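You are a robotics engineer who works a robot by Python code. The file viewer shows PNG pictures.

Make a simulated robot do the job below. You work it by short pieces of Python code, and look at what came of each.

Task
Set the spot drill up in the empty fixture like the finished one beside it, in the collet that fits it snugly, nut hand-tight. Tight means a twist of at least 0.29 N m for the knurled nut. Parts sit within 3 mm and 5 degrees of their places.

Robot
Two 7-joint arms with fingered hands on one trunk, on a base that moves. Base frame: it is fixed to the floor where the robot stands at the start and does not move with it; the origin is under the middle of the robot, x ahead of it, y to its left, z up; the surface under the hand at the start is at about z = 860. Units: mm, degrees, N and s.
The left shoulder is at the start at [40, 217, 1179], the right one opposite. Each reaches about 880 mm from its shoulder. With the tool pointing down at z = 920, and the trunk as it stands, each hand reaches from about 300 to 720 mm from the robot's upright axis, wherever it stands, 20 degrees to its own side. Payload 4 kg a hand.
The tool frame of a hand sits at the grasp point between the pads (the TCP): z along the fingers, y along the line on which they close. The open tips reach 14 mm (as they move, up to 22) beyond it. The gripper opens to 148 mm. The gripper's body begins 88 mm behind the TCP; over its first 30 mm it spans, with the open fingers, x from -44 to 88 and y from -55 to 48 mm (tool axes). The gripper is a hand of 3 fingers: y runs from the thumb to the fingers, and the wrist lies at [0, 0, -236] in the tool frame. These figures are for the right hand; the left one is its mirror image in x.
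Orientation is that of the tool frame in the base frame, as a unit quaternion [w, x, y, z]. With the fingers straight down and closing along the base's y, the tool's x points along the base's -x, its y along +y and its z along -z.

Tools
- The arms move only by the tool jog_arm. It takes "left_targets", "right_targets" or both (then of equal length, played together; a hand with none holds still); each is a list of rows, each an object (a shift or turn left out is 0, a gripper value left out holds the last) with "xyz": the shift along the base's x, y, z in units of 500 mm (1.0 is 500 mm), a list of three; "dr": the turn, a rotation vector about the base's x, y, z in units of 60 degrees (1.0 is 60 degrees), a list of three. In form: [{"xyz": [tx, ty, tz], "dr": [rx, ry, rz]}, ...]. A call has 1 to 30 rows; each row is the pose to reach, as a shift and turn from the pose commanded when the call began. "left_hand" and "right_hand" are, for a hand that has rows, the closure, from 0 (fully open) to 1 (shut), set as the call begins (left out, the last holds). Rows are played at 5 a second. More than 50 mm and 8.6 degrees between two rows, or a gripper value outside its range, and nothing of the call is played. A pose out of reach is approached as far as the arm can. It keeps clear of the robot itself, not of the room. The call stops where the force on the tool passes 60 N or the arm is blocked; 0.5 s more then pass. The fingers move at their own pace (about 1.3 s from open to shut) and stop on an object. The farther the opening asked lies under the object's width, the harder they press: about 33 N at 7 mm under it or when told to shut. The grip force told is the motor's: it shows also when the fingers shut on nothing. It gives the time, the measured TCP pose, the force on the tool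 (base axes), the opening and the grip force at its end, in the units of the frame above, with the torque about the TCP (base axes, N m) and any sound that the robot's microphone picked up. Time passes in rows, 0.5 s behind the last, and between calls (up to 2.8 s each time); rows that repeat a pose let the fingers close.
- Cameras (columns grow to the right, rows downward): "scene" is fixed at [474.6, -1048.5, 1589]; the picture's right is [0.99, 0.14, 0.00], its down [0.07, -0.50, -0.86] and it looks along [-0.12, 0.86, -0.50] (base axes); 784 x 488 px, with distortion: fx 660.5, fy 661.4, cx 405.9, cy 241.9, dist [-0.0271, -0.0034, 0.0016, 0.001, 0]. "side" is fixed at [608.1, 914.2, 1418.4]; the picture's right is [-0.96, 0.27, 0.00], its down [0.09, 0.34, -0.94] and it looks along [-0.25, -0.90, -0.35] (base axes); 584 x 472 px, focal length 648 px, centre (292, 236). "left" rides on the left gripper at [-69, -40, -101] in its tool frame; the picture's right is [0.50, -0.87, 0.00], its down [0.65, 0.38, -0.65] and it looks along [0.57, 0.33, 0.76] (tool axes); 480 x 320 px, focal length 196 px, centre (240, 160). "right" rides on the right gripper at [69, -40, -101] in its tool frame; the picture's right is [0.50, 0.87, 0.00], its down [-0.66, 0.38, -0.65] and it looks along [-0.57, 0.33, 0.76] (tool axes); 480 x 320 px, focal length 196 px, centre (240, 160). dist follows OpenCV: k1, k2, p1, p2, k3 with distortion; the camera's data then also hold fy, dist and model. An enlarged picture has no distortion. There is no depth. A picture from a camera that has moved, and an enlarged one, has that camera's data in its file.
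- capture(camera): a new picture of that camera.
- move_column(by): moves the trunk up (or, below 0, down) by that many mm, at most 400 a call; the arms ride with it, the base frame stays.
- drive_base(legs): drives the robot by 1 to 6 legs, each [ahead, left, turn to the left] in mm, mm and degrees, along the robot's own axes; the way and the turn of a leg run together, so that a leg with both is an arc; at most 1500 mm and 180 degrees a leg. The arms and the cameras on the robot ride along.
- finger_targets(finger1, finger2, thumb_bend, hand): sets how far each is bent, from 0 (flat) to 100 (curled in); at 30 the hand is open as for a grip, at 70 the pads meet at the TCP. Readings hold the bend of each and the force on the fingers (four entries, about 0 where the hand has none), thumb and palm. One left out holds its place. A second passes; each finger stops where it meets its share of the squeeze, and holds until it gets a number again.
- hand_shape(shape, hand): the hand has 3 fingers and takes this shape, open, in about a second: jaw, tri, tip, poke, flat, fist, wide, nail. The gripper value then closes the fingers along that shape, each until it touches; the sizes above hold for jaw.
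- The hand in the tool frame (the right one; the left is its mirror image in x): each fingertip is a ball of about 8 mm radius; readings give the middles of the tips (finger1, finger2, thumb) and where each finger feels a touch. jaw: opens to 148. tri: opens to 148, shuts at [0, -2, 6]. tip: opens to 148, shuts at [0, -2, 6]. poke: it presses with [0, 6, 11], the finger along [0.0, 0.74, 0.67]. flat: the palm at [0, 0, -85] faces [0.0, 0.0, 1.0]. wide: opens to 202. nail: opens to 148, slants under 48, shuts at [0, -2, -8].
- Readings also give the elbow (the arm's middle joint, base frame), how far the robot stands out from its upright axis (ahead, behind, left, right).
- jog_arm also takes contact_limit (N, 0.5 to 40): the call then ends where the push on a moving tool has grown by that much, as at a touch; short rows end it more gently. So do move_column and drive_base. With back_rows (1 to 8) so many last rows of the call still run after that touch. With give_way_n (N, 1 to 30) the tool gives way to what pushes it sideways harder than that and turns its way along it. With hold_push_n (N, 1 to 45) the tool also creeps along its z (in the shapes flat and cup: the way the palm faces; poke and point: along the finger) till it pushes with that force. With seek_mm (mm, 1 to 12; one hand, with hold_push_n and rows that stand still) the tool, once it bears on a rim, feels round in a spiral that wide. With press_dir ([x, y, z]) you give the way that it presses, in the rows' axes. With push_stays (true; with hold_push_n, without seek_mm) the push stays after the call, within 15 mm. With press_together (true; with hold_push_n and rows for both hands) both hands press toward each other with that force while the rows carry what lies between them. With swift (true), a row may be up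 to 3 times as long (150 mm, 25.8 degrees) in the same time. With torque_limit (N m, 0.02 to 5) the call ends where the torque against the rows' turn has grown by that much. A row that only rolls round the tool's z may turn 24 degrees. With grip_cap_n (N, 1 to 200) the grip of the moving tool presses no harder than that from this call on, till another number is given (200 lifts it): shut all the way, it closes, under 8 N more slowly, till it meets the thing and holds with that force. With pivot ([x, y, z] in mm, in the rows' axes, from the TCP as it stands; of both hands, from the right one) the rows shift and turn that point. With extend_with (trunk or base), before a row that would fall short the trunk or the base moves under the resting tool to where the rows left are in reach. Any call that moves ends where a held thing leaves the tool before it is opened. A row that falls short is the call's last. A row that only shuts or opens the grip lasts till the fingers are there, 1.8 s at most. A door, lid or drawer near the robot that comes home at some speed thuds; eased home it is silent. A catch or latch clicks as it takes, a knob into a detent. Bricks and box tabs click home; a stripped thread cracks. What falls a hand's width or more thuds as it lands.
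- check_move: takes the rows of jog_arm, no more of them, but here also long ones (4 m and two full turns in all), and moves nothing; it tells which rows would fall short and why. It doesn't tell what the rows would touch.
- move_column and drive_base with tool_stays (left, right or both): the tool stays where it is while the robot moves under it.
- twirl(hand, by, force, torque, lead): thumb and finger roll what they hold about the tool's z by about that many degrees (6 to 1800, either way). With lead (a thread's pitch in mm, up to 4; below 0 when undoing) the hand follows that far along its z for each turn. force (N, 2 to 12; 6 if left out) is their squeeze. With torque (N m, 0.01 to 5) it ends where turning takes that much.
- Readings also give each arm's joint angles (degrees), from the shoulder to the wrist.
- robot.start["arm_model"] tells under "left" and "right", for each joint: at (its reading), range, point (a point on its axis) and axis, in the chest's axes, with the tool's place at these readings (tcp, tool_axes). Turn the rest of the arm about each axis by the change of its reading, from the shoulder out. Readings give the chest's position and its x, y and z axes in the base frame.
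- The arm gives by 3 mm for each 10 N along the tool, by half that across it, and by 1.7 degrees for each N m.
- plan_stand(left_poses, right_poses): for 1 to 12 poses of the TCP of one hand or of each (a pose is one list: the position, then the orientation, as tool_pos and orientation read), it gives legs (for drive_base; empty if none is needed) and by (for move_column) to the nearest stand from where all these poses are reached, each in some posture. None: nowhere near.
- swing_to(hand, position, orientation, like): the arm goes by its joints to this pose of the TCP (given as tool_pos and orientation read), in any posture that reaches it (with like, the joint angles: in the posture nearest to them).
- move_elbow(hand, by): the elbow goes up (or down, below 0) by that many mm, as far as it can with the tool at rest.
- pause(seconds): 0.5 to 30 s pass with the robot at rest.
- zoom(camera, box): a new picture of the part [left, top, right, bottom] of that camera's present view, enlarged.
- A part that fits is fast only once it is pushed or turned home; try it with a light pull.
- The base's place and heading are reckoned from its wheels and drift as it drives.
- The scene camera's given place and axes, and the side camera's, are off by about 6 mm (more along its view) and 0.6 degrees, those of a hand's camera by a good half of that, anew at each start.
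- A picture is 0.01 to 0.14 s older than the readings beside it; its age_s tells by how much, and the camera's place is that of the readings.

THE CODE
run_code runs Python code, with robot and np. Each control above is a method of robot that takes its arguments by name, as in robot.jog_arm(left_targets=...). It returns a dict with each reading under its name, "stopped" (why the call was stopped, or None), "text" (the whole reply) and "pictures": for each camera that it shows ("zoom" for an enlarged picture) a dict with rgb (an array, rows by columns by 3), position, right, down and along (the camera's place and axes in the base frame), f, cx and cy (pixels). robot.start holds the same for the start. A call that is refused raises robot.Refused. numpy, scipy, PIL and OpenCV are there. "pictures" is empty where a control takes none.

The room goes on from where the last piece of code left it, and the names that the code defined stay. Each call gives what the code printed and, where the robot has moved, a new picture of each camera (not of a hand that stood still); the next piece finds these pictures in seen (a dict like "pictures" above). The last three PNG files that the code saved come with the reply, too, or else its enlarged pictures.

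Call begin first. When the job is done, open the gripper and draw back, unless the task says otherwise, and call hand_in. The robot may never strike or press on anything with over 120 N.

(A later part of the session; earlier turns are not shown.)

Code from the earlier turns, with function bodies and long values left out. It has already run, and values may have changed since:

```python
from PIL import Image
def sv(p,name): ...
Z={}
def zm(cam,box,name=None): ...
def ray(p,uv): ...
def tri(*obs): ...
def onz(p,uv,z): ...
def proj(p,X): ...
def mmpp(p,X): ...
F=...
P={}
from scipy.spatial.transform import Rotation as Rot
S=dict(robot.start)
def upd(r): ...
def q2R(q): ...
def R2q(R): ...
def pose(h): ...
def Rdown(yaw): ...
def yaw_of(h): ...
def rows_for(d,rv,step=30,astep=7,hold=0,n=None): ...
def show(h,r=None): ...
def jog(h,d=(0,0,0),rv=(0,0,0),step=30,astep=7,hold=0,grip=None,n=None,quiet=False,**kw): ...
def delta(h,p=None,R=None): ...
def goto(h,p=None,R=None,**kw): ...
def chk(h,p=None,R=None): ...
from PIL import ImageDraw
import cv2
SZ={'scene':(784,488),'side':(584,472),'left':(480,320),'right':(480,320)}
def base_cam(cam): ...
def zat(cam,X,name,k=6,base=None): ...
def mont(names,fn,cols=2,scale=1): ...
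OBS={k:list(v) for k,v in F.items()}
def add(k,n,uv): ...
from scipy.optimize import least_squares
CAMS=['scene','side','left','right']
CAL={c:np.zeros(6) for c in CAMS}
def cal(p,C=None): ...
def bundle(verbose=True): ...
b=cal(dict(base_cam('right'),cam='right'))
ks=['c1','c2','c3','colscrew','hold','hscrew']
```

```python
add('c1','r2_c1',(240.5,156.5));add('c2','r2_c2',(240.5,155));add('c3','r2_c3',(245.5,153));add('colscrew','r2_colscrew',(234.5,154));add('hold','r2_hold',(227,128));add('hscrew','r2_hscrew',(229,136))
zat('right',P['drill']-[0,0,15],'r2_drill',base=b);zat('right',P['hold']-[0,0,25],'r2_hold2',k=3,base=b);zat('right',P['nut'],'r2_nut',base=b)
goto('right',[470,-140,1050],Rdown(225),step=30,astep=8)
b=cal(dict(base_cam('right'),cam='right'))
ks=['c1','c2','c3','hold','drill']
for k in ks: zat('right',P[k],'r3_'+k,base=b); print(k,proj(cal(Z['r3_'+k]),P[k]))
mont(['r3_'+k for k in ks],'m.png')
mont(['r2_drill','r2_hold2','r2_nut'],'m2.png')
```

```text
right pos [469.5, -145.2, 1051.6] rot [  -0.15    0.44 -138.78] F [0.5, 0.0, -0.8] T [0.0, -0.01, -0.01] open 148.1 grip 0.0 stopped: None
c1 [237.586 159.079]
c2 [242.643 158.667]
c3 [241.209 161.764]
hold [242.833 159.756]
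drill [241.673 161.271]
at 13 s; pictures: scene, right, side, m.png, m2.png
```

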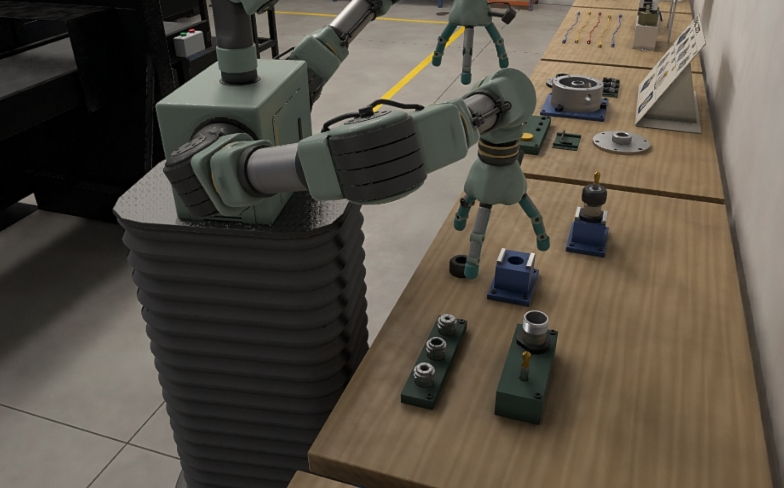

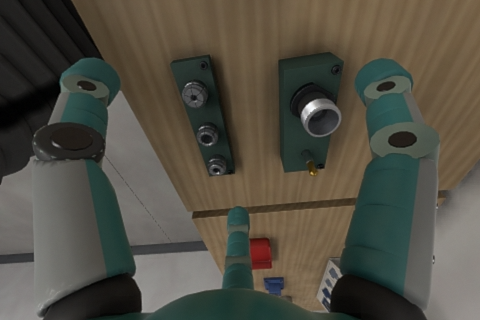

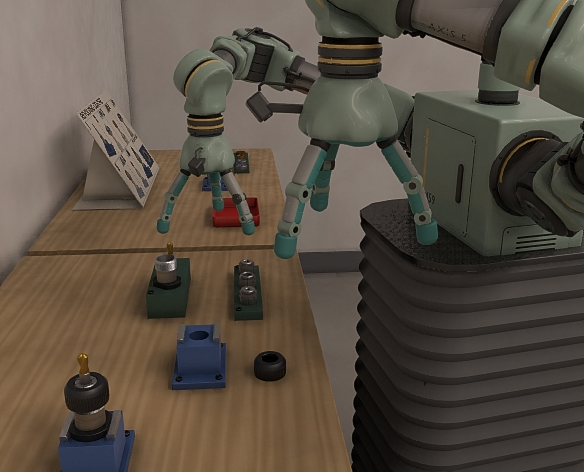

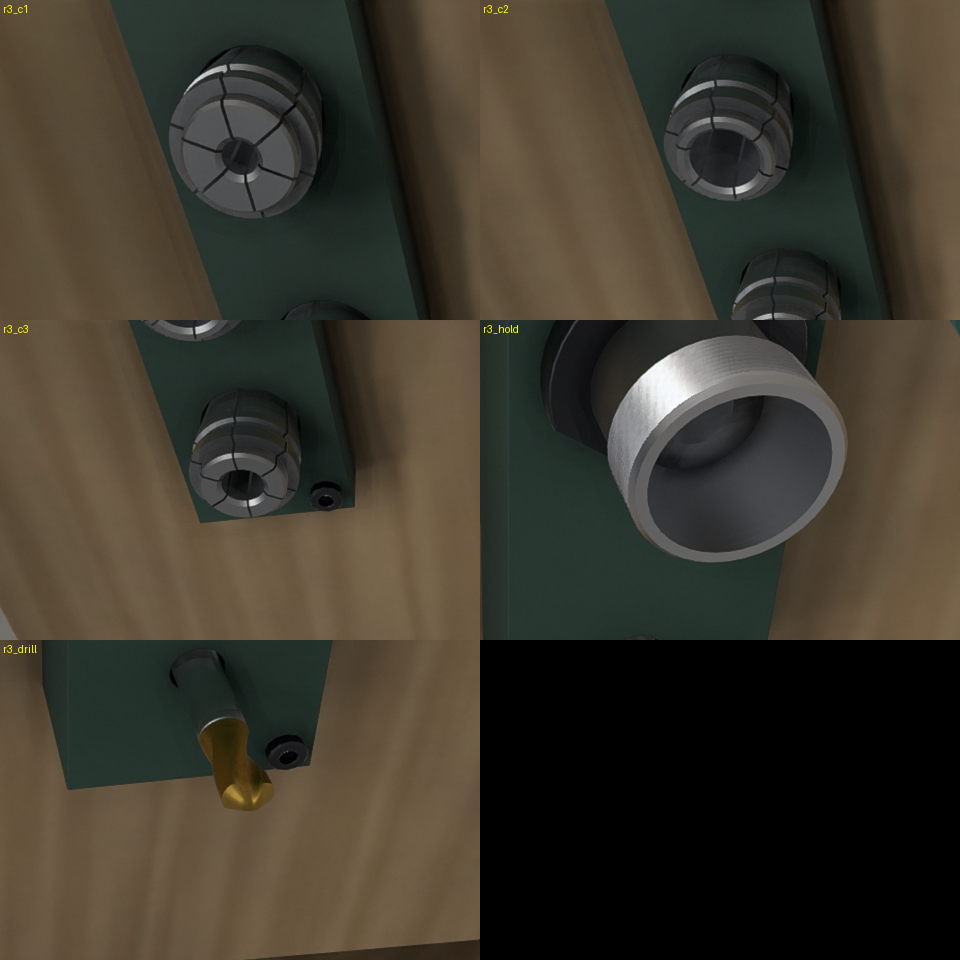

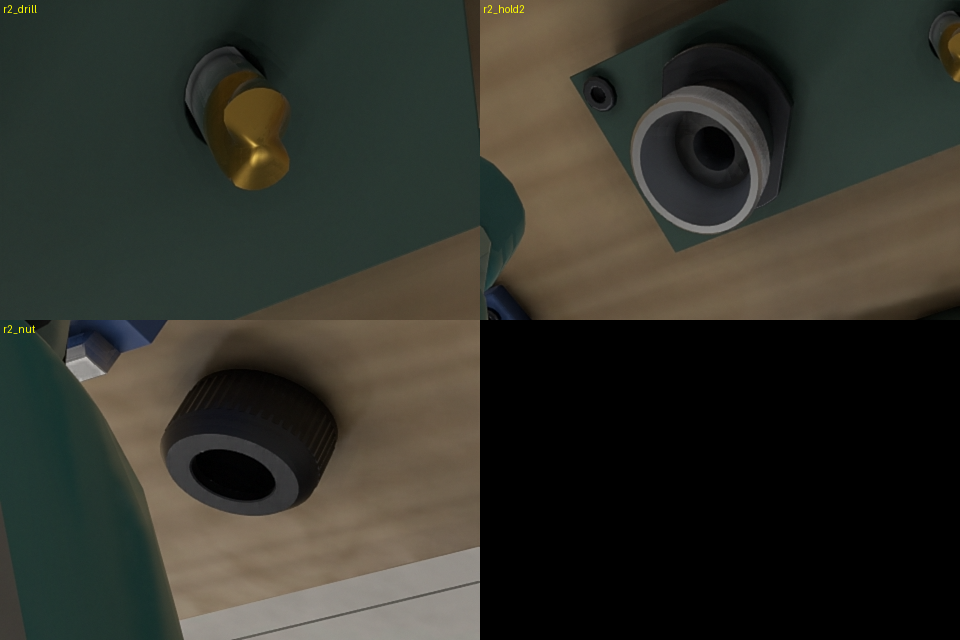

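```python
add('c1','r3_c1',(240,158));add('c2','r3_c2',(245.5,159));add('c3','r3_c3',(242,167));add('hold','r3_hold',(259.5,154));add('drill','r3_drill',(252,161))
add('drill','r2_drill',(260,146));add('nut','r2_nut',(233,154));add('hscrew','r2_hold2',(118,94))
OBS['c2']=[o for o in OBS['c2'] if o[0]!='r0_a'];OBS['nut']=[o for o in OBS['nut'] if o[0]!='r0_a'];OBS['drill']=[o for o in OBS['drill'] if o[0]!='r0_a']
bundle()
upd(robot.pause(seconds=0.5));show('right');print(S['right_joint angles'])
def ortho(n,c,half,z,res=0.1):
    p=cal(Z[n]);N=int(2*half/res)
    xs=c[0]+(np.arange(N)-N/2+.5)*res;ys=c[1]-(np.arange(N)-N/2+.5)*res
    X,Y=np.meshgrid(xs,ys);V=np.stack([X,Y,np.full_like(X,z)],-1)-p['position']
    w=V@p['along'];u=p['cx']+p['f']*(V@p['right'])/w;v=p['cy']+p['f']*(V@p['down'])/w
    return cv2.remap(np.asarray(p['rgb']).astype(np.uint8),(u-.5).astype(np.float32),(v-.5).astype(np.float32),cv2.INTER_CUBIC)
def omont(items,fn,cols=3,gam=0.7):
    ims=[]
    for it in items:
        n,c,half,z,res=it[:5];a=ortho(n,c,half,z,res);a=(255*(a/255.)**gam).astype(np.uint8);im=Image.fromarray(a);d=ImageDraw.Draw(im);N=im.width
        for rr in (it[5] if len(it)>5 else []): d.ellipse([N/2-rr/res,N/2-rr/res,N/2+rr/res,N/2+rr/res],outline=(255,0,0))
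        d.line([N/2-5,N/2,N/2+5,N/2],fill=(255,0,0));d.line([N/2,N/2-5,N/2,N/2+5],fill=(255,0,0));d.text((3,3),n,fill=(255,255,0));ims.append(im)
    w=max(i.width for i in ims);M=Image.new('RGB',(w*cols,w*((len(ims)+cols-1)//cols)))
    for i,im in enumerate(ims): M.paste(im,((i%cols)*w,(i//cols)*w))
    M.save(fn)
omont([(f'r{j}_{k}',P[k],18,P[k][2],0.1,[6]) for j in (2,3) for k in('c1','c2','c3')]+[('r2_drill',P['drill'],18,P['drill'][2]-3.5,0.1,[6]),('r2_hold',P['hold'],18,P['hold'][2],0.1,[16]),('r3_hold',P['hold'],18,P['hold'][2],0.1,[16])],'m.png')
```

```text
scene [ 4.462  1.879 -0.053 -0.493 -0.741  0.308] [3.471 3.256 3.695 0.136 0.179 0.181]
side [-0.146  3.631  1.03   0.118 -0.428 -0.419] [3.819 4.022 4.274 0.167 0.173 0.229]
left [-0.511  1.61  -5.09  -0.024 -0.001  0.039] [1.827 2.112 2.386 0.282 0.264 0.237]
right [ 0.551  0.384  5.484  0.05   0.24  -0.223] [0.646 1.77  1.869 0.138 0.141 0.152]
fixhole [517.4  23.6 918.4] [0.7 1.  2.8]
nut [414.3  62.9 885.7] [0.8 1.1 2.9]
hold [ 547.8 -204.5  958.6] [0.4 0.4 2.7]
drill [ 533.1 -286.9  958. ] [0.5 0.5 2.7]
c1 [ 405.6 -153.2  904.4] [0.3 0.4 2.8]
c2 [ 394.3 -217.5  904.5] [0.3 0.4 2.8]
c3 [ 382.8 -282.1  904.4] [0.5 0.5 2.8]
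fintip [ 672.9  217.9 1022.8] [1.5 2.2 2.7]
fincol [673.1 218.7 984.3] [1.5 2.1 2.8]
fixscrew [556.2  65.1 874. ] [1.  1.2 2.9]
fixscrew2 [479.1 -18.4 874.1] [0.6 0.9 2.8]
colscrew [ 428.5 -125.7  880.6] [0.4 0.5 2.8]
hscrew [ 579.8 -172.3  910. ] [0.5 0.6 2.8]
rms 0.6533005700163614
   hold r0_a [-0.786  0.912]
   hold r2_hold [0.331 0.986]
   drill r1_drill [-2.601 -0.231]
   c3 r3_c3 [ 0.652 -1.087]
   fixscrew s_fix [-1.59  -0.001]
   fixscrew d_fix [-1.002 -0.02 ]
right pos [469.5, -144.9, 1051.2] rot [  -0.15    0.44 -138.78] F [-0.2, -0.4, 0.2] T [-0.02, 0.01, -0.05] open 148.1 grip 0.1 stopped: None
[-66.1, 146.5, 76.6, 104.7, -102.6, 102.7, -95.2]
at 14 s; pictures: scene, side, m.png
```

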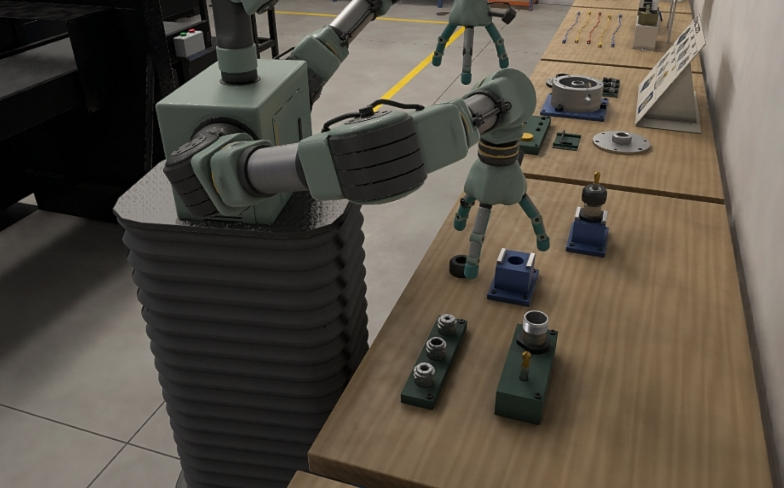

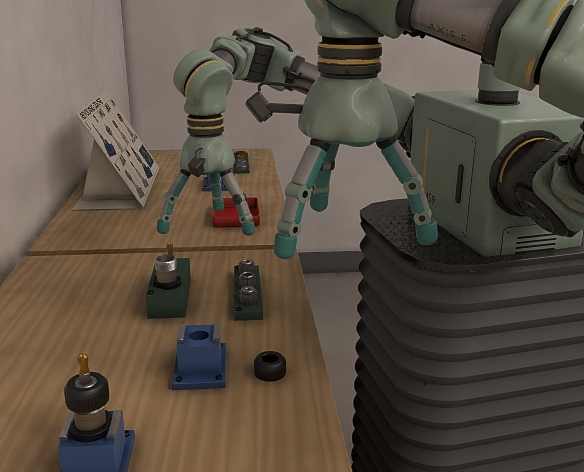

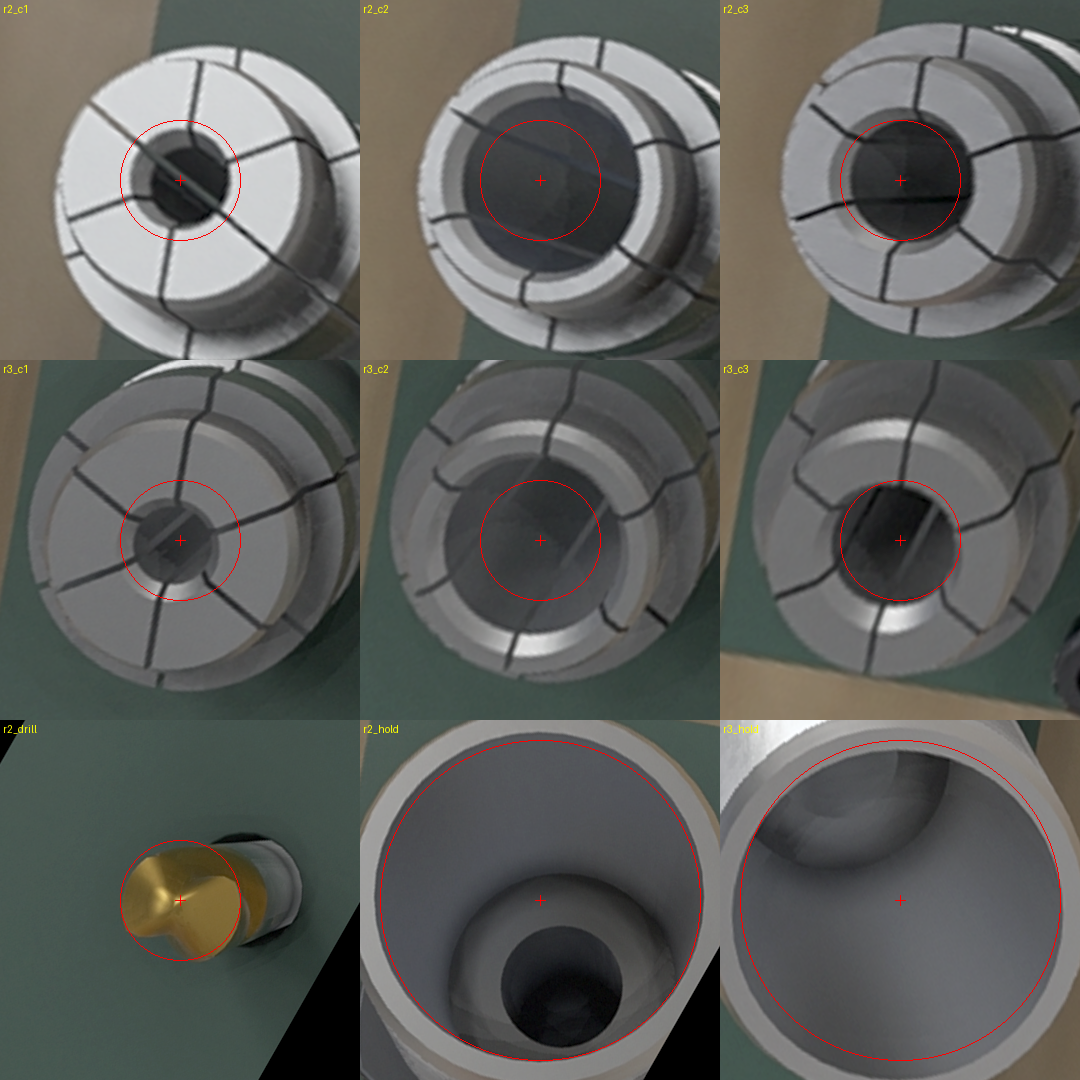

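```python
AM=robot.start['arm_model']
def fk(h,q):
    m=AM[h];T=np.eye(4);el=None
    for i in range(7):
        a=np.array(m['axis'][i]);a=a/np.linalg.norm(a);p=np.array(m['point'][i])
        if i==3: el=(T@np.r_[p,1])[:3]
        R=Rot.from_rotvec(a*np.radians(q[i]-m['at'][i])).as_matrix()
        M=np.eye(4);M[:3,:3]=R;M[:3,3]=p-R@p;T=T@M
    return (T@np.r_[m['tcp'],1])[:3],T[:3,:3]@np.array(m['tool_axes']).T,el
p,R,e=fk('right',S['right_joint angles']);print(p+S['chest position'],S['right_tool_pos'],e+S['chest position'],S['right_elbow'])
def iks(h,pos,R,dz=0,n=25,seed=0):
    rg=np.array(AM[h]['range']);rng=np.random.default_rng(seed);out=[]
    ch=np.array([4,0,1179+dz])
    for _ in range(n):
        q0=rng.uniform(rg[:,0]*.9+rg[:,1]*.1,rg[:,1]*.9+rg[:,0]*.1)
        def f(q):
            p,Rm,e=fk(h,q)
            return np.r_[(p+ch-pos),(Rot.from_matrix(Rm)*R.inv()).as_rotvec(degrees=True)*3,0.3*((q-rg.mean(1))/(rg[:,1]-rg[:,0])*2)**3]
        s=least_squares(f,q0,bounds=(rg[:,0],rg[:,1]),max_nfev=60)
        if np.linalg.norm(s.fun[:6])<1:
            mg=np.min(np.minimum(s.x-rg[:,0],rg[:,1]-s.x));out.append((round(mg,1),s.x.round(0),(fk(h,s.x)[2]+ch).round(0)))
    out.sort(key=lambda t:-t[0]);return out
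for dz in (0,140):
    print('dz',dz)
    for o in iks('right',np.array([517,24,1000]),Rdown(90),dz)[:10]: print(o)
chk('right',[517,24,1080],Rdown(120))
```

```text
[ 466.419 -143.002 1054.828] [469.5, -144.9, 1051.2] [ 335.746 -391.089 1302.684] [339.0, -393.7, 1303.1]
dz 0
(np.float64(30.1), array([  96.,    7.,  -89.,   79.,  133., -114.,  -70.]), array([ 403., -231., 1218.]))
(np.float64(29.7), array([ 102.,    7.,  -99.,   79., -109.,  103.,   39.]), array([ 398., -228., 1252.]))
(np.float64(29.7), array([ 102.,    7.,  -99.,   79., -109.,  103.,   39.]), array([ 398., -228., 1251.]))
(np.float64(29.7), array([ 102.,    7.,  -98.,   79., -109.,  103.,   39.]), array([ 399., -228., 1251.]))
(np.float64(29.3), array([ 104.,    6., -102.,   79., -105.,  100.,   40.]), array([ 396., -226., 1262.]))
(np.float64(29.1), array([ 105.,    6., -103.,   79., -103.,   98.,   40.]), array([ 395., -225., 1267.]))
(np.float64(6.4), array([  78.,    2.,  -59.,   79.,  139., -158.,  -42.]), array([ 401., -203., 1121.]))
dz 140
(np.float64(29.7), array([  83.,    7.,  -95.,   78., -127.,  100.,   41.]), array([ 402., -228., 1272.]))
(np.float64(29.4), array([  85.,    6.,  -98.,   78., -122.,   96.,   43.]), array([ 404., -227., 1283.]))
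(np.float64(29.0), array([  87.,    6., -102.,   78., -117.,   92.,   45.]), array([ 405., -224., 1298.]))
(np.float64(29.0), array([  87.,    6., -102.,   78., -117.,   92.,   45.]), array([ 405., -224., 1297.]))
(np.float64(28.6), array([  89.,    6., -105.,   78., -114.,   90.,   46.]), array([ 405., -222., 1306.]))
(np.float64(28.1), array([  90.,    5., -108.,   78., -111.,   87.,   47.]), array([ 406., -220., 1315.]))
(np.float64(27.4), array([  67.,    4.,  -69.,   78.,  109., -129.,  -68.]), array([ 381., -215., 1188.]))
(np.float64(4.4), array([ 55.,  -3., -47.,  78., 150., 160., -16.]), array([ 350., -173., 1130.]))
(np.float64(4.4), array([ 55.,  -3., -47.,  78., 150., 160., -16.]), array([ 350., -173., 1130.]))
right hand would fall short: row 1, 2, 3, 4, 5, 6, 7, 8, 9, 10, 11, 12, 13 (row 1: joint 1, 2 at its end (1 is at the shoulder); short by 13.0 mm and 7.0 degrees; another posture of the arm reaches the last pose; with extend_with the robot looks for a place from which the rows are in reach)
right fingertips at the last pose, as now bent (base frame): [[517.0, -59.0, 1074.0], [446.0, 64.0, 1074.0], [588.0, 64.0, 1074.0]]
at 14 s; pictures: scene, side
```

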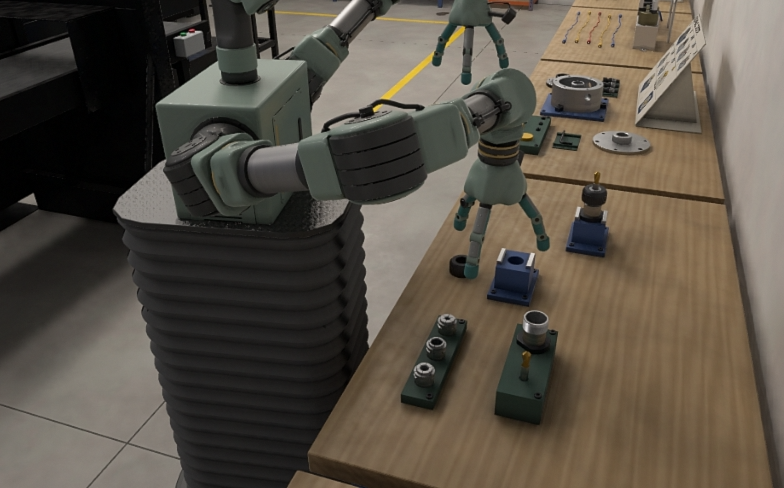

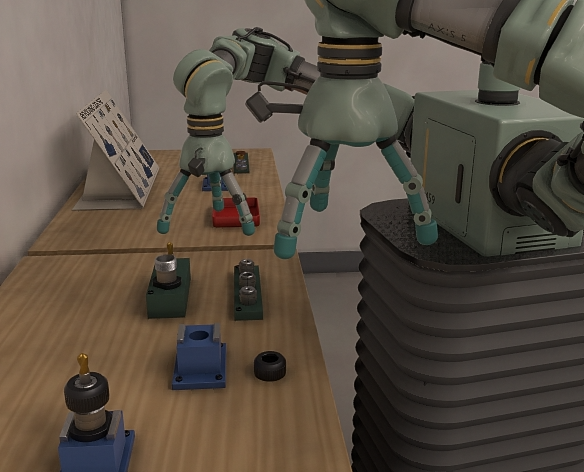

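```python
goto('right',[450,-260,1200],Rdown(120),step=30,astep=8)
print(S['right_joint angles'])
sol=[o for o in iks('right',np.array([480,-230,1200]),Rdown(90),0,n=20) if o[1][0]>60 and o[1][4]<0 and o[1][5]>0]
for o in sol[:4]: print(o)
```

```text
right pos [449.7, -261.2, 1201.0] rot [ -0.     0.28 119.74] F [0.1, 0.6, 0.9] T [0.0, 0.01, 0.01] open 148.1 grip 0.0 stopped: None
[-41.5, 137.5, 65.1, 95.1, -96.7, 120.5, -23.9]
(np.float64(38.9), array([ 130.,   38., -106.,   87., -103.,  125.,    4.]), array([ 281., -415., 1370.]))
(np.float64(38.9), array([ 130.,   38., -106.,   87., -103.,  125.,    4.]), array([ 281., -415., 1370.]))
(np.float64(35.7), array([ 127.,   38., -103.,   87., -107.,  128.,    4.]), array([ 286., -417., 1362.]))
(np.float64(35.2), array([ 127.,   38., -102.,   87., -108.,  129.,    3.]), array([ 287., -417., 1360.]))
at 17 s; pictures: scene, right, side
```

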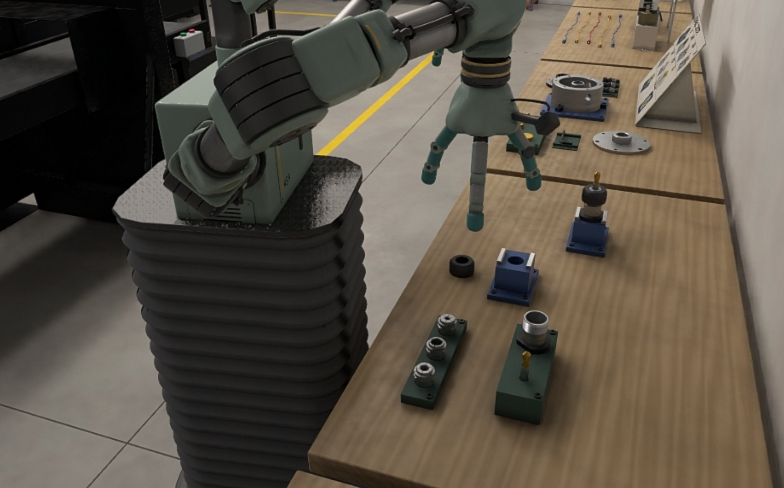

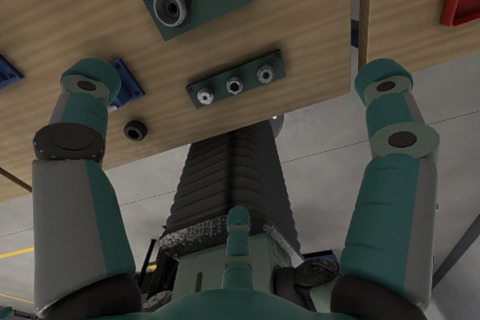

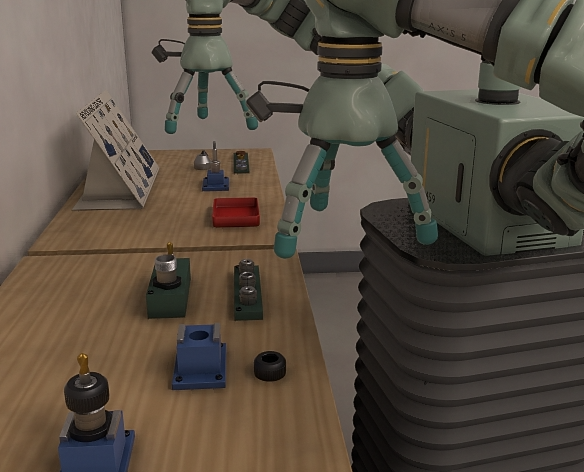

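```python
try:
    r=upd(robot.swing_to(hand='right',position=[480,-230,1200],orientation=list(map(float,R2q(Rdown(90)))),like=[130,38,-106,87,-103,125,4]));print(r['text'])
except robot.Refused as e: print('refused',e)
```

```text
refused it found no way there; nothing moved
at 17 s; pictures: scene, side
```

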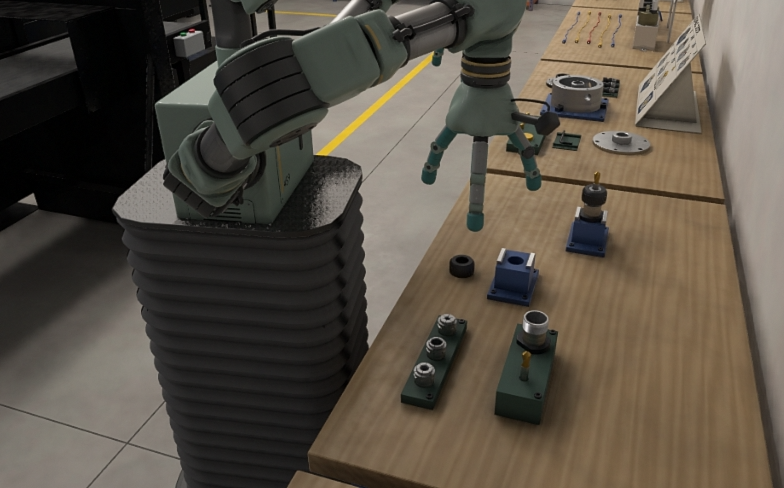

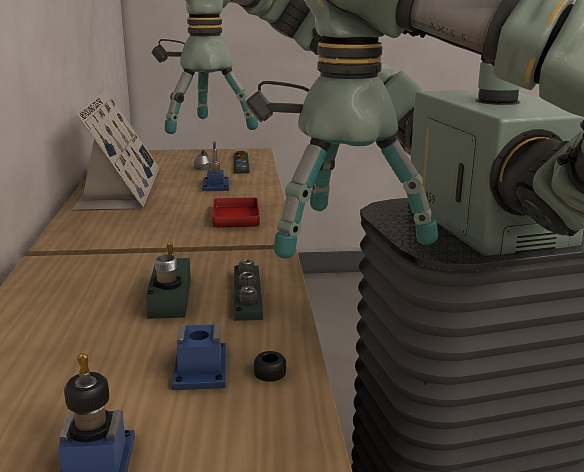

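```python
def pathdev(h,q0,q1):
    ch=np.array(S['chest position']);ps=np.array([fk(h,np.array(q0)*(1-t)+np.array(q1)*t)[0]+ch for t in np.linspace(0,1,21)])
    a,b=ps[0],ps[-1];d=b-a
    t=np.clip((ps-a)@d/max(d@d,1e-6),0,1);dev=np.linalg.norm(ps-(a+t[:,None]*d),axis=1)
    return dev.max().round(),(min(a[2],b[2])-ps[:,2].min()).round(),ps
dv,sk,ps=pathdev('right',S['right_joint angles'],[130,38,-106,87,-103,125,4]);print(dv,sk);print(ps[::2].round())
def ik1(h,pos,R,q0,dz=0):
    rg=np.array(AM[h]['range']);ch=np.array([4,0,1179+dz]);q0=np.array(q0,float)
    def f(q):
        p,Rm,e=fk(h,q)
        return np.r_[(p+ch-pos),(Rot.from_matrix(Rm)*R.inv()).as_rotvec(degrees=True)*3,0.003*(q-q0)]
    s=least_squares(f,np.clip(q0,rg[:,0]+1,rg[:,1]-1),bounds=(rg[:,0],rg[:,1]));return s.x,np.linalg.norm(s.fun[:6])
for pos in ([400,-450,1150],[350,-550,1150],[300,-650,1150],[350,-650,1100],[250,-700,1150],[400,-650,1150]):
    a,e1=ik1('right',np.array(pos),Rdown(90),S['right_joint angles']);b,e2=ik1('right',np.array(pos),Rdown(90),[130,60,-106,87,-103,125,4])
    print(pos,a.round(),round(e1),b.round(),round(e2),pathdev('right',a,b)[:2])
```

```text
268.0 118.0
[[ 445. -259. 1206.]
 [ 419. -367. 1235.]
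 [ 378. -450. 1230.]
 [ 350. -496. 1193.]
 [ 348. -501. 1143.]
 [ 373. -469. 1103.]
 [ 410. -411. 1086.]
 [ 444. -343. 1094.]
 [ 467. -282. 1119.]
 [ 478. -242. 1156.]
 [ 482. -231. 1205.]]
[400, -450, 1150] [ -32.  114.   50.   97. -113.  128.  -21.] 0 [ 143.   67. -122.   97. -118.  133.  -23.] 0 (np.float64(127.0), np.float64(93.0))
[350, -550, 1150] [ -10.  107.   28.   90. -124.  137.  -43.] 0 [ 165.   75. -144.   90. -130.  142.  -46.] 0 (np.float64(94.0), np.float64(91.0))
[300, -650, 1150] [   9.  114.   -6.   76. -110.  123.  -58.] 0 [ 170.   80. -145.   72. -161.  164.  -87.] 9 (np.float64(133.0), np.float64(125.0))
[350, -650, 1100] [ -17.  103.   29.   72. -129.  131.  -59.] 0 [ 155.   79. -139.   72. -137.  137.  -63.] 0 (np.float64(90.0), np.float64(83.0))
[250, -700, 1150] [  15.  118.  -22.   69. -103.  118.  -69.] 0 [ 169.   77. -147.   52. -164.  164. -106.] 30 (np.float64(163.0), np.float64(159.0))
[400, -650, 1150] [ -32.  117.   32.   54. -115.  127.  -64.] 0 [ 146.   65. -141.   54. -121.  131.  -66.] 0 (np.float64(212.0), np.float64(184.0))
at 17 s; pictures: none, as the robot has not moved
```

```python
goto('right',[400,-470,1270],Rdown(90),step=30,astep=8)
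a=S['right_joint angles'];print(a)
for z in (1160,1130,1100):
    b,e2=ik1('right',np.array([400,-470,z]),Rdown(90),[140,60,-116,87,-113,125,-20]);dv,sk,ps=pathdev('right',a,b);print(z,b.round(),e2,dv,sk,ps.min(0),ps.max(0))
b,e2=ik1('right',np.array([400,-470,1130]),Rdown(90),[140,60,-116,87,-113,125,-20])
try:
    r=upd(robot.swing_to(hand='right',position=[400,-470,1130],orientation=list(map(float,R2q(Rdown(90)))),like=list(map(float,b))));print(r['text'])
except robot.Refused as e: print('refused',e)
```

```text
right pos [399.9, -470.5, 1268.4] rot [-0.13 -0.13 90.49] F [0.0, -0.2, -0.1] T [0.01, 0.02, -0.01] open 148.1 grip 0.1 stopped: None
[-19.0, 127.4, 38.5, 76.7, -112.5, 141.5, -44.3]
1160 [ 147.   67. -127.   93. -119.  135.  -28.] 7.332240325906294e-05 179.0 89.0 [ 270.472 -595.444 1071.008] [ 401.973 -465.448 1272.007]
1130 [ 143.   70. -125.   96. -119.  131.  -24.] 6.0242912876222385e-05 181.0 69.0 [ 269.318 -597.171 1061.203] [ 399.9   -468.111 1272.007]
1100 [ 139.   72. -123.   99. -119.  127.  -21.] 7.013420868798272e-05 182.0 52.0 [ 269.046 -599.406 1047.939] [ 399.9   -469.801 1272.007]
time: 26.0
left_tool_pos: [396.1, 330.4, 1200.4]
left_orientation: [0.0, 0.0, 1.0, -0.002]
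left_force: [-0.2, 0.1, -0.3]
left_ft_torque: [0.0, 0.01, -0.04]
left_opening: 148.0
left_grasp_force: 0.1
left_shape: jaw
left_bend: [30.0, 30.0, 30.0]
left_finger forces: [0.1, 0.0, 0.1, 0.0, 0.0, 0.0]
left_fingertips: [[-71.1, 41.1, 5.9], [70.6, 41.6, 5.5], [-0.3, -82.4, 4.9]]
left_joint angles: [138.7, 56.4, -107.8, 103.4, -109.6, 135.5, -93.3]
left_elbow: [194.8, 503.9, 1345.6]
right_tool_pos: [399.8, -469.5, 1129.8]
right_orientation: [0.0, -0.707, 0.708, 0.001]
right_force: [0.0, 0.7, -0.5]
right_ft_torque: [0.0, -0.03, -0.01]
right_opening: 148.1
right_grasp_force: 0.0
right_shape: jaw
right_bend: [30.0, 30.0, 30.0]
right_finger forces: [0.0, 0.0, 0.0, 0.1, 0.0, 0.0]
right_fingertips: [[70.8, 40.6, 5.7], [-70.7, 40.9, 5.2], [-0.1, -81.7, 5.6]]
right_joint angles: [142.3, 70.6, -122.4, 97.2, -121.2, 133.3, -24.8]
right_elbow: [141.7, -552.9, 1288.1]
trunk travel left (down, up): [-350.0, 156.0]
robot x, y, heading: [-3.9, 3.5, 0.0]
stands out: [491.0, 276.0, 579.0, 623.0]
chest position: [3.7, -0.4, 1177.8]
chest axes: [[1.0, 0.0, -0.0033], [0.0, 1.0, 0.0004], [0.0033, -0.0004, 1.0]]
at 26 s; pictures: scene, right, side
```

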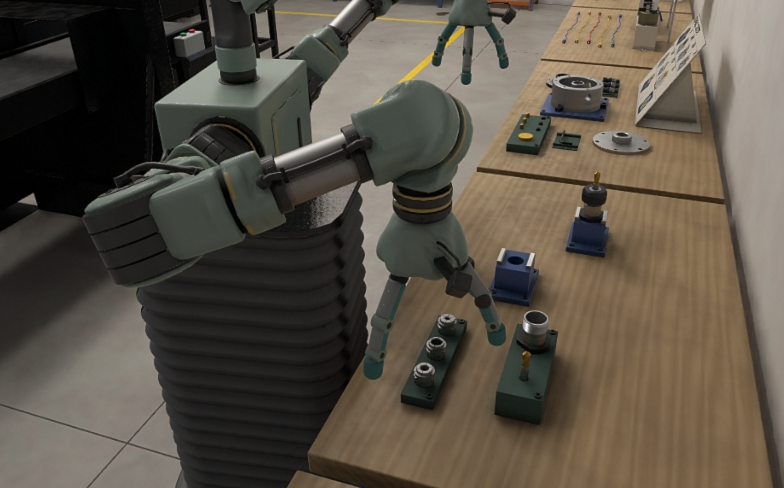

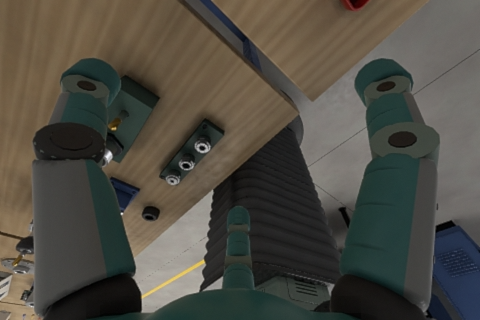

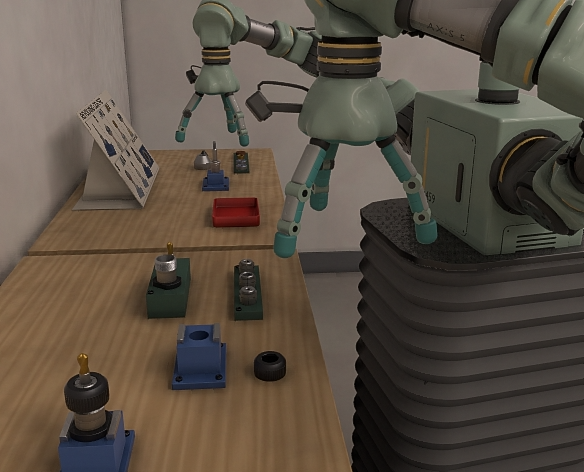

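```python
goto('right',[517,24,1050],Rdown(90),step=35,astep=8,hold=2)
print(S['right_joint angles'])
b=cal(dict(base_cam('right'),cam='right'))
zat('right',P['fixhole'],'r4_fix',k=3.5,base=b);zat('right',P['nut'],'r4_nut',base=b)
goto('right',[517,24,1050],Rdown(0),step=35,astep=8,hold=2)
b=cal(dict(base_cam('right'),cam='right'))
zat('right',P['fixhole'],'r5_fix',k=3.5,base=b);zat('right',P['fincol']-[0,0,20],'r5_fin',k=4,base=b)
goto('right',[517,24,1050],Rdown(180),step=35,astep=8,hold=2) if False else None
mont(['r4_fix','r4_nut','r5_fix','r5_fin'],'m2.png')
omont([(n,P['fixhole'],45,z,0.18,[16]) for n in('r4_fix','r5_fix') for z in (P['fixhole'][2],P['fixhole'][2]+10)],'m.png',cols=2)
```

```text
right pos [514.9, 24.6, 1048.5] rot [-0.    0.13 90.  ] F [-0.6, -0.1, 0.7] T [0.0, 0.0, -0.02] open 148.1 grip 0.1 stopped: None
[107.5, 6.7, -97.5, 78.6, -106.2, 107.1, 36.4]
right pos [519.5, 22.7, 1052.4] rot [-0.57  0.23  0.11] F [-0.6, 0.2, -0.1] T [0.02, -0.04, 0.05] open 148.1 grip 0.0 stopped: None
at 33 s; pictures: scene, right, side, m2.png, m.png
```

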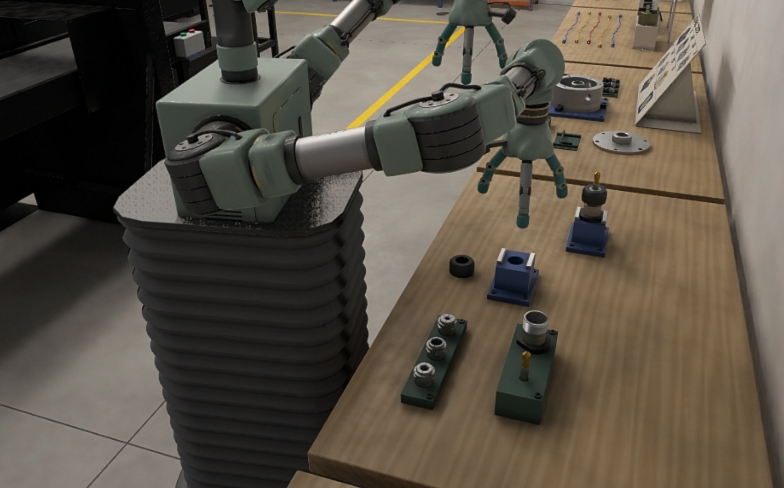

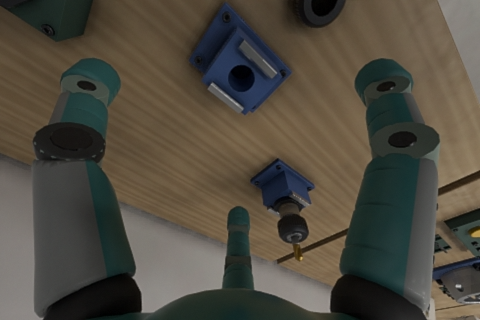

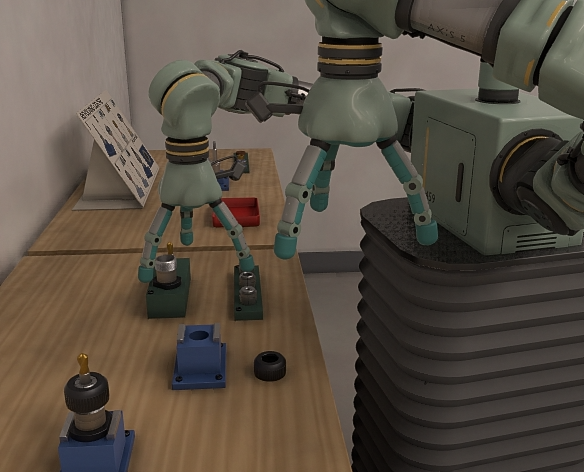

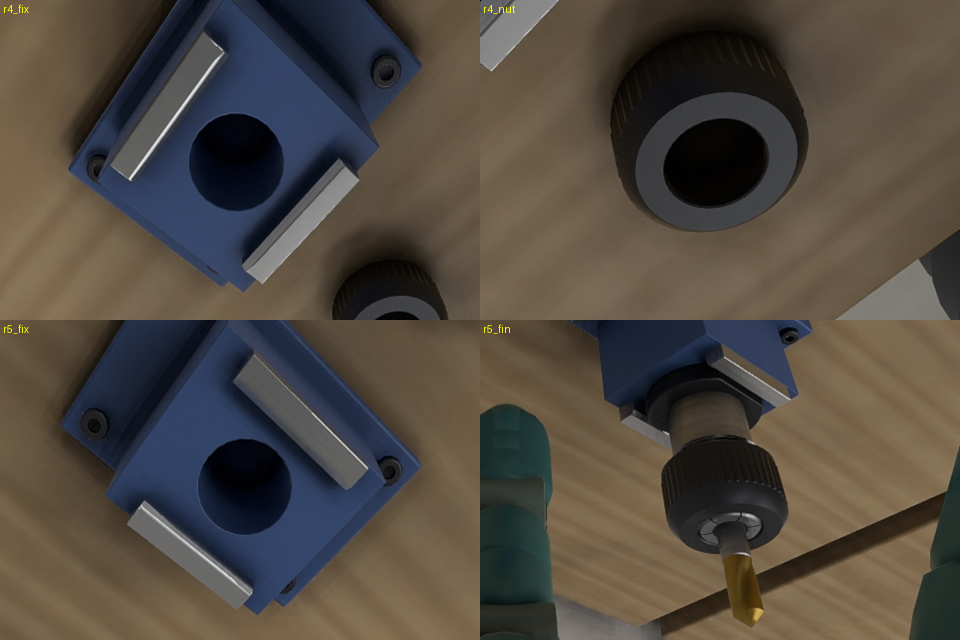

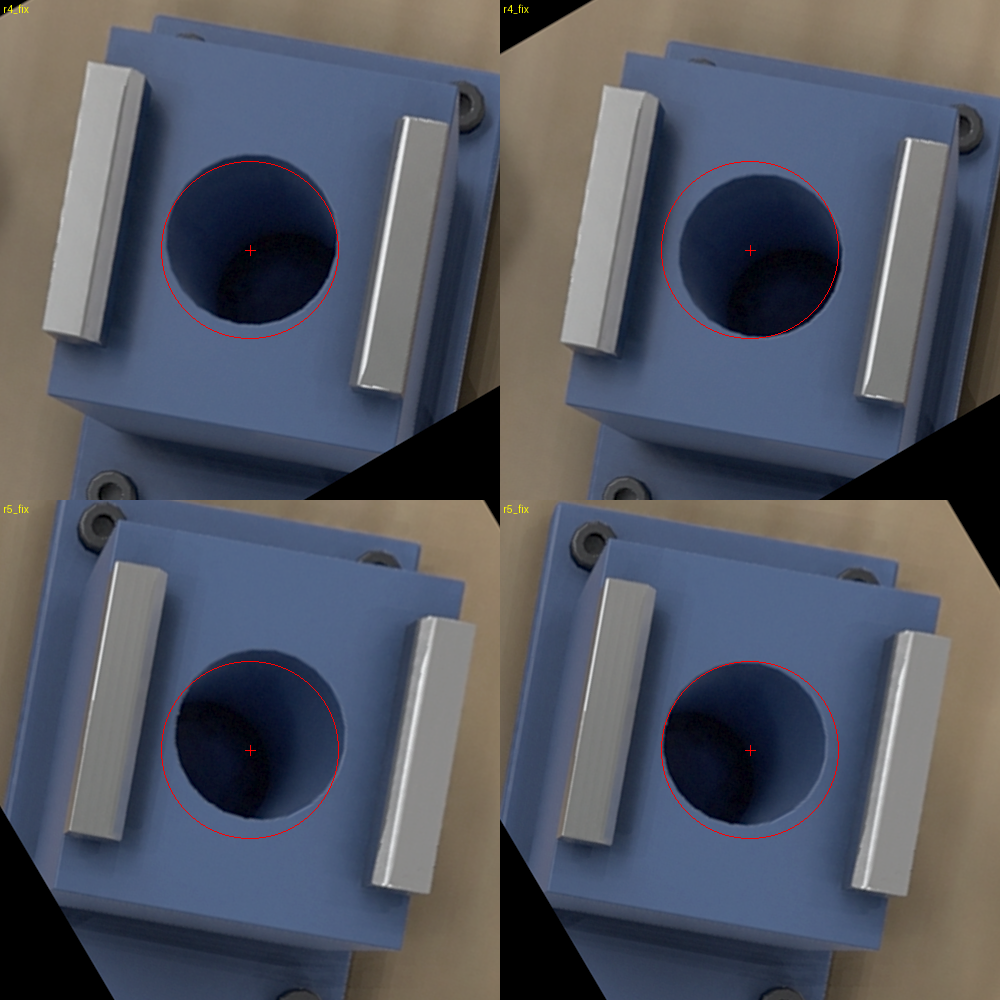

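```python
add('fixhole','r4_fix',(236.5,162));add('fixhole','r5_fix',(244.5,167));add('nut','r4_nut',(236,163));add('fixscrew2','r4_fix',(387,72));add('fixscrew','r4_fix',(97,168));add('fintip','r5_fin',(272,305));
OBS['fixscrew']=[o for o in OBS['fixscrew'] if o[0]!='s_fix']
OBS['drill']=[o for o in OBS['drill'] if o[0]!='r1_drill']
goto('right',[548,-204,1050],Rdown(0),step=35,astep=8,hold=2)
b=cal(dict(base_cam('right'),cam='right'))
zat('right',P['hold']-[0,0,25],'r6_hold',k=3,base=b);zat('right',P['drill']-[0,0,15],'r6_drill',k=4,base=b)
goto('right',[548,-204,1050],Rdown(110),step=35,astep=8,hold=2)
b=cal(dict(base_cam('right'),cam='right'))
zat('right',P['hold']-[0,0,25],'r7_hold',k=3,base=b);zat('right',P['c3'],'r7_c3',k=6,base=b)
mont(['r6_hold','r6_drill','r7_hold','r7_c3'],'m2.png')
omont([(n,P['hold'],40,z,0.16,[25]) for n in('r6_hold','r7_hold','r2_hold2','s_hold') for z in (918,)],'m.png',cols=2,gam=0.5)
```

```text
right pos [546.9, -203.4, 1049.2] rot [ 0.34 -0.11  0.  ] F [-0.8, 0.5, 0.1] T [0.01, 0.02, 0.02] open 148.1 grip 0.0 stopped: None
right pos [551.4, -206.2, 1050.1] rot [ -0.    -0.   110.11] F [-0.5, -0.4, 0.4] T [-0.01, -0.01, 0.01] open 148.1 grip 0.1 stopped: None
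at 39 s; pictures: scene, right, side, m2.png, m.png
```

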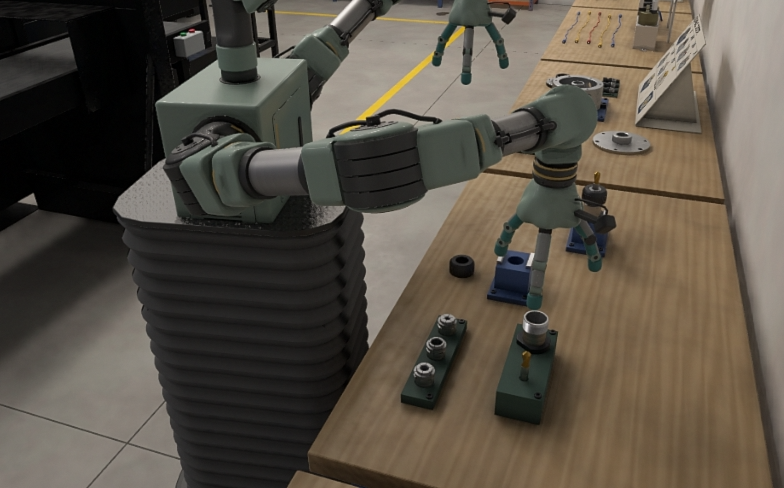

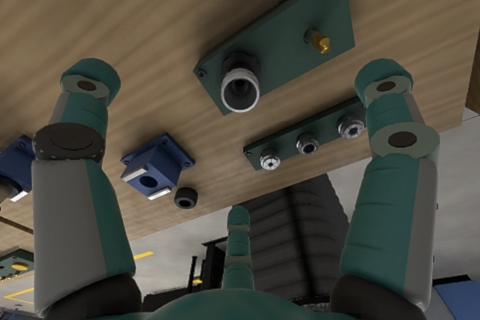

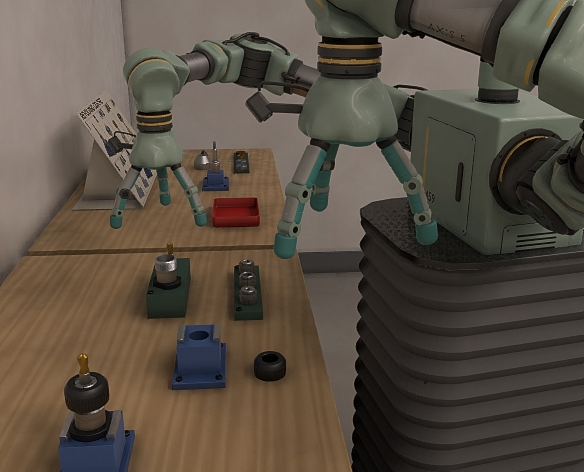

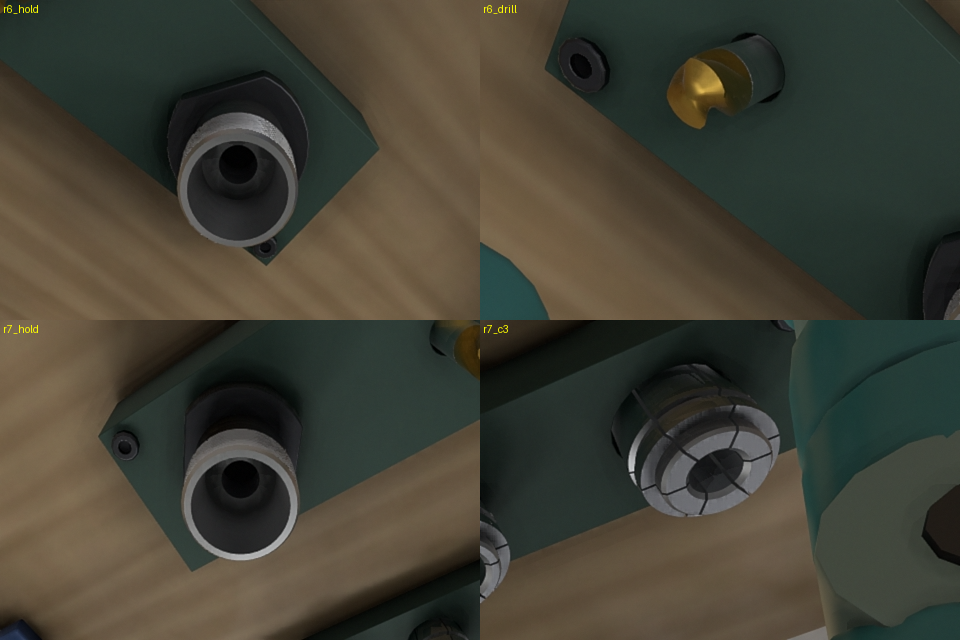

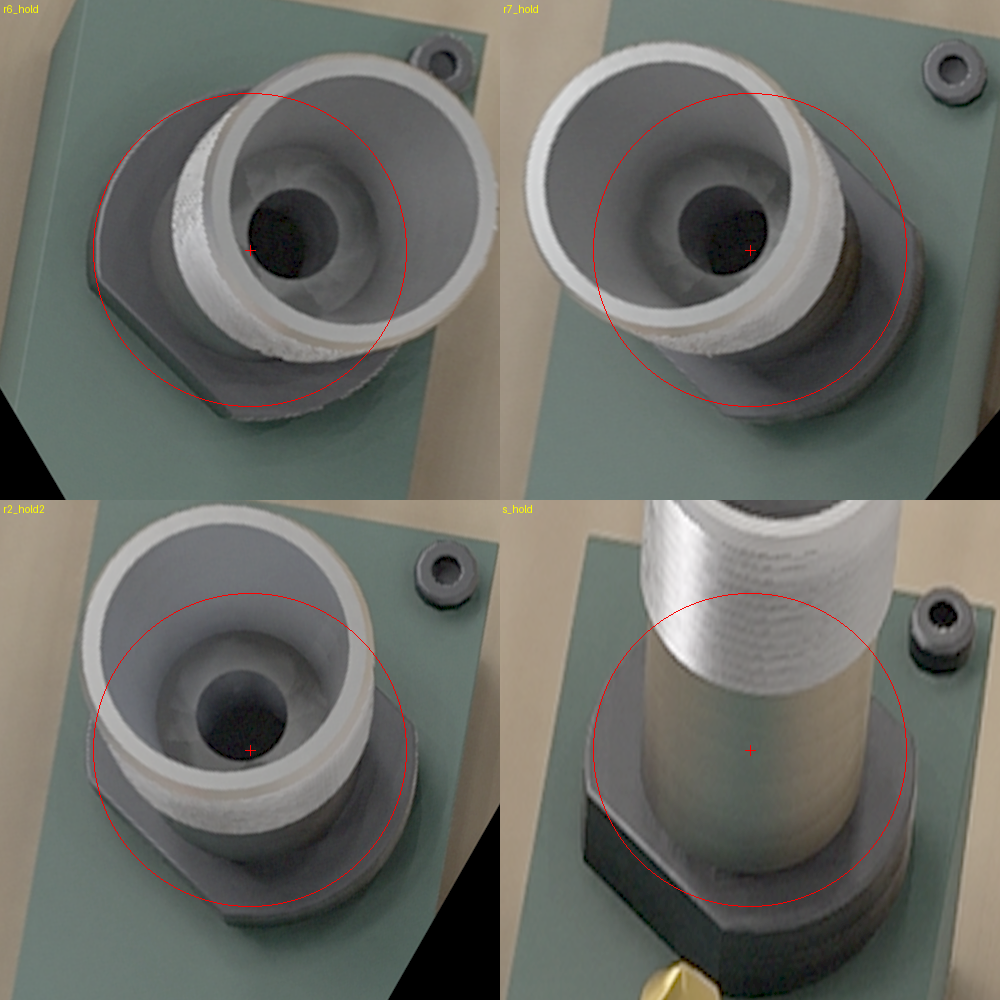

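```python
add('hold','r6_hold',(237.5,190));add('hold','r7_hold',(240,188));add('hscrew','r7_hold',(125,126));add('c3','r7_c3',(235,153));add('drill','r6_drill',(213,91))
bundle()
upd(robot.hand_shape(shape='tri',hand='right'))
for g in (0.3,0.5,0.7,0.85):
    jog('right',grip=g,n=4,quiet=True);print(g,S['right_opening'],S['right_fingertips'],S['right_bend'])
jog('right',grip=0.5,n=4)
```

```text
scene [-0.031  3.659 -5.368 -0.433 -0.542  0.218] [1.992 3.002 2.323 0.127 0.094 0.114]
side [-1.23   4.475 -5.435  0.103 -0.335 -0.355] [2.72  3.052 2.33  0.11  0.115 0.184]
left [-1.812  1.271 -4.89  -0.027 -0.007  0.032] [1.743 2.053 2.309 0.278 0.252 0.216]
right [ 0.635 -0.518  5.155 -0.003  0.204 -0.07 ] [0.436 1.62  1.842 0.116 0.084 0.082]
fixhole [518.3  25.  917.2] [0.3 0.4 2.5]
nut [414.6  64.5 884.1] [0.4 0.4 2.6]
hold [ 548.3 -204.9  957.4] [0.2 0.3 2.5]
drill [ 533.4 -288.   956.9] [0.2 0.3 2.5]
c1 [ 405.4 -152.8  902.7] [0.3 0.3 2.5]
c2 [ 393.9 -217.5  902.8] [0.3 0.3 2.5]
c3 [ 382.3 -282.5  902.5] [0.3 0.3 2.5]
fintip [ 674.8  221.  1022.7] [0.7 0.9 2.5]
fincol [675.2 221.5 983.9] [0.6 1.  2.5]
fixscrew [556.5  66.4 872.2] [0.4 0.5 2.6]
fixscrew2 [479.7 -17.3 872.5] [0.3 0.4 2.5]
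colscrew [ 428.6 -125.1  878.9] [0.3 0.4 2.5]
hscrew [ 580.5 -172.7  908.6] [0.3 0.4 2.5]
rms 0.5536315155469872
   hold r1_hold [-1.055  0.335]
   hold r0_a [-1.186  1.079]
   hold r2_hold [0.47  0.967]
   c3 r0_a [-0.976 -0.597]
   c3 r3_c3 [ 0.741 -1.392]
   hscrew r7_hold [-1.003  0.316]
0.3 102.8 [[52.4, 29.6, 6.0], [-51.7, 29.6, 6.3], [-0.4, -59.4, 5.9]] [42.0, 42.0, 43.0]
0.5 72.2 [[39.2, 22.1, 6.8], [-39.8, 22.7, 5.5], [0.2, -44.1, 6.1]] [50.0, 50.0, 51.0]
0.7 43.9 [[26.1, 14.6, 6.6], [-25.8, 15.1, 5.3], [0.7, -30.6, 6.4]] [58.0, 58.0, 58.0]
0.85 22.3 [[15.8, 9.1, 6.0], [-15.9, 8.6, 5.7], [0.3, -18.7, 6.8]] [64.0, 64.0, 64.0]
right pos [551.5, -206.1, 1050.0] rot [  0.13  -0.   109.95] F [-0.3, -0.1, -0.7] T [0.03, -0.02, 0.0] open 73.9 grip 0.1 stopped: None
at 48 s; pictures: scene, right, side
```

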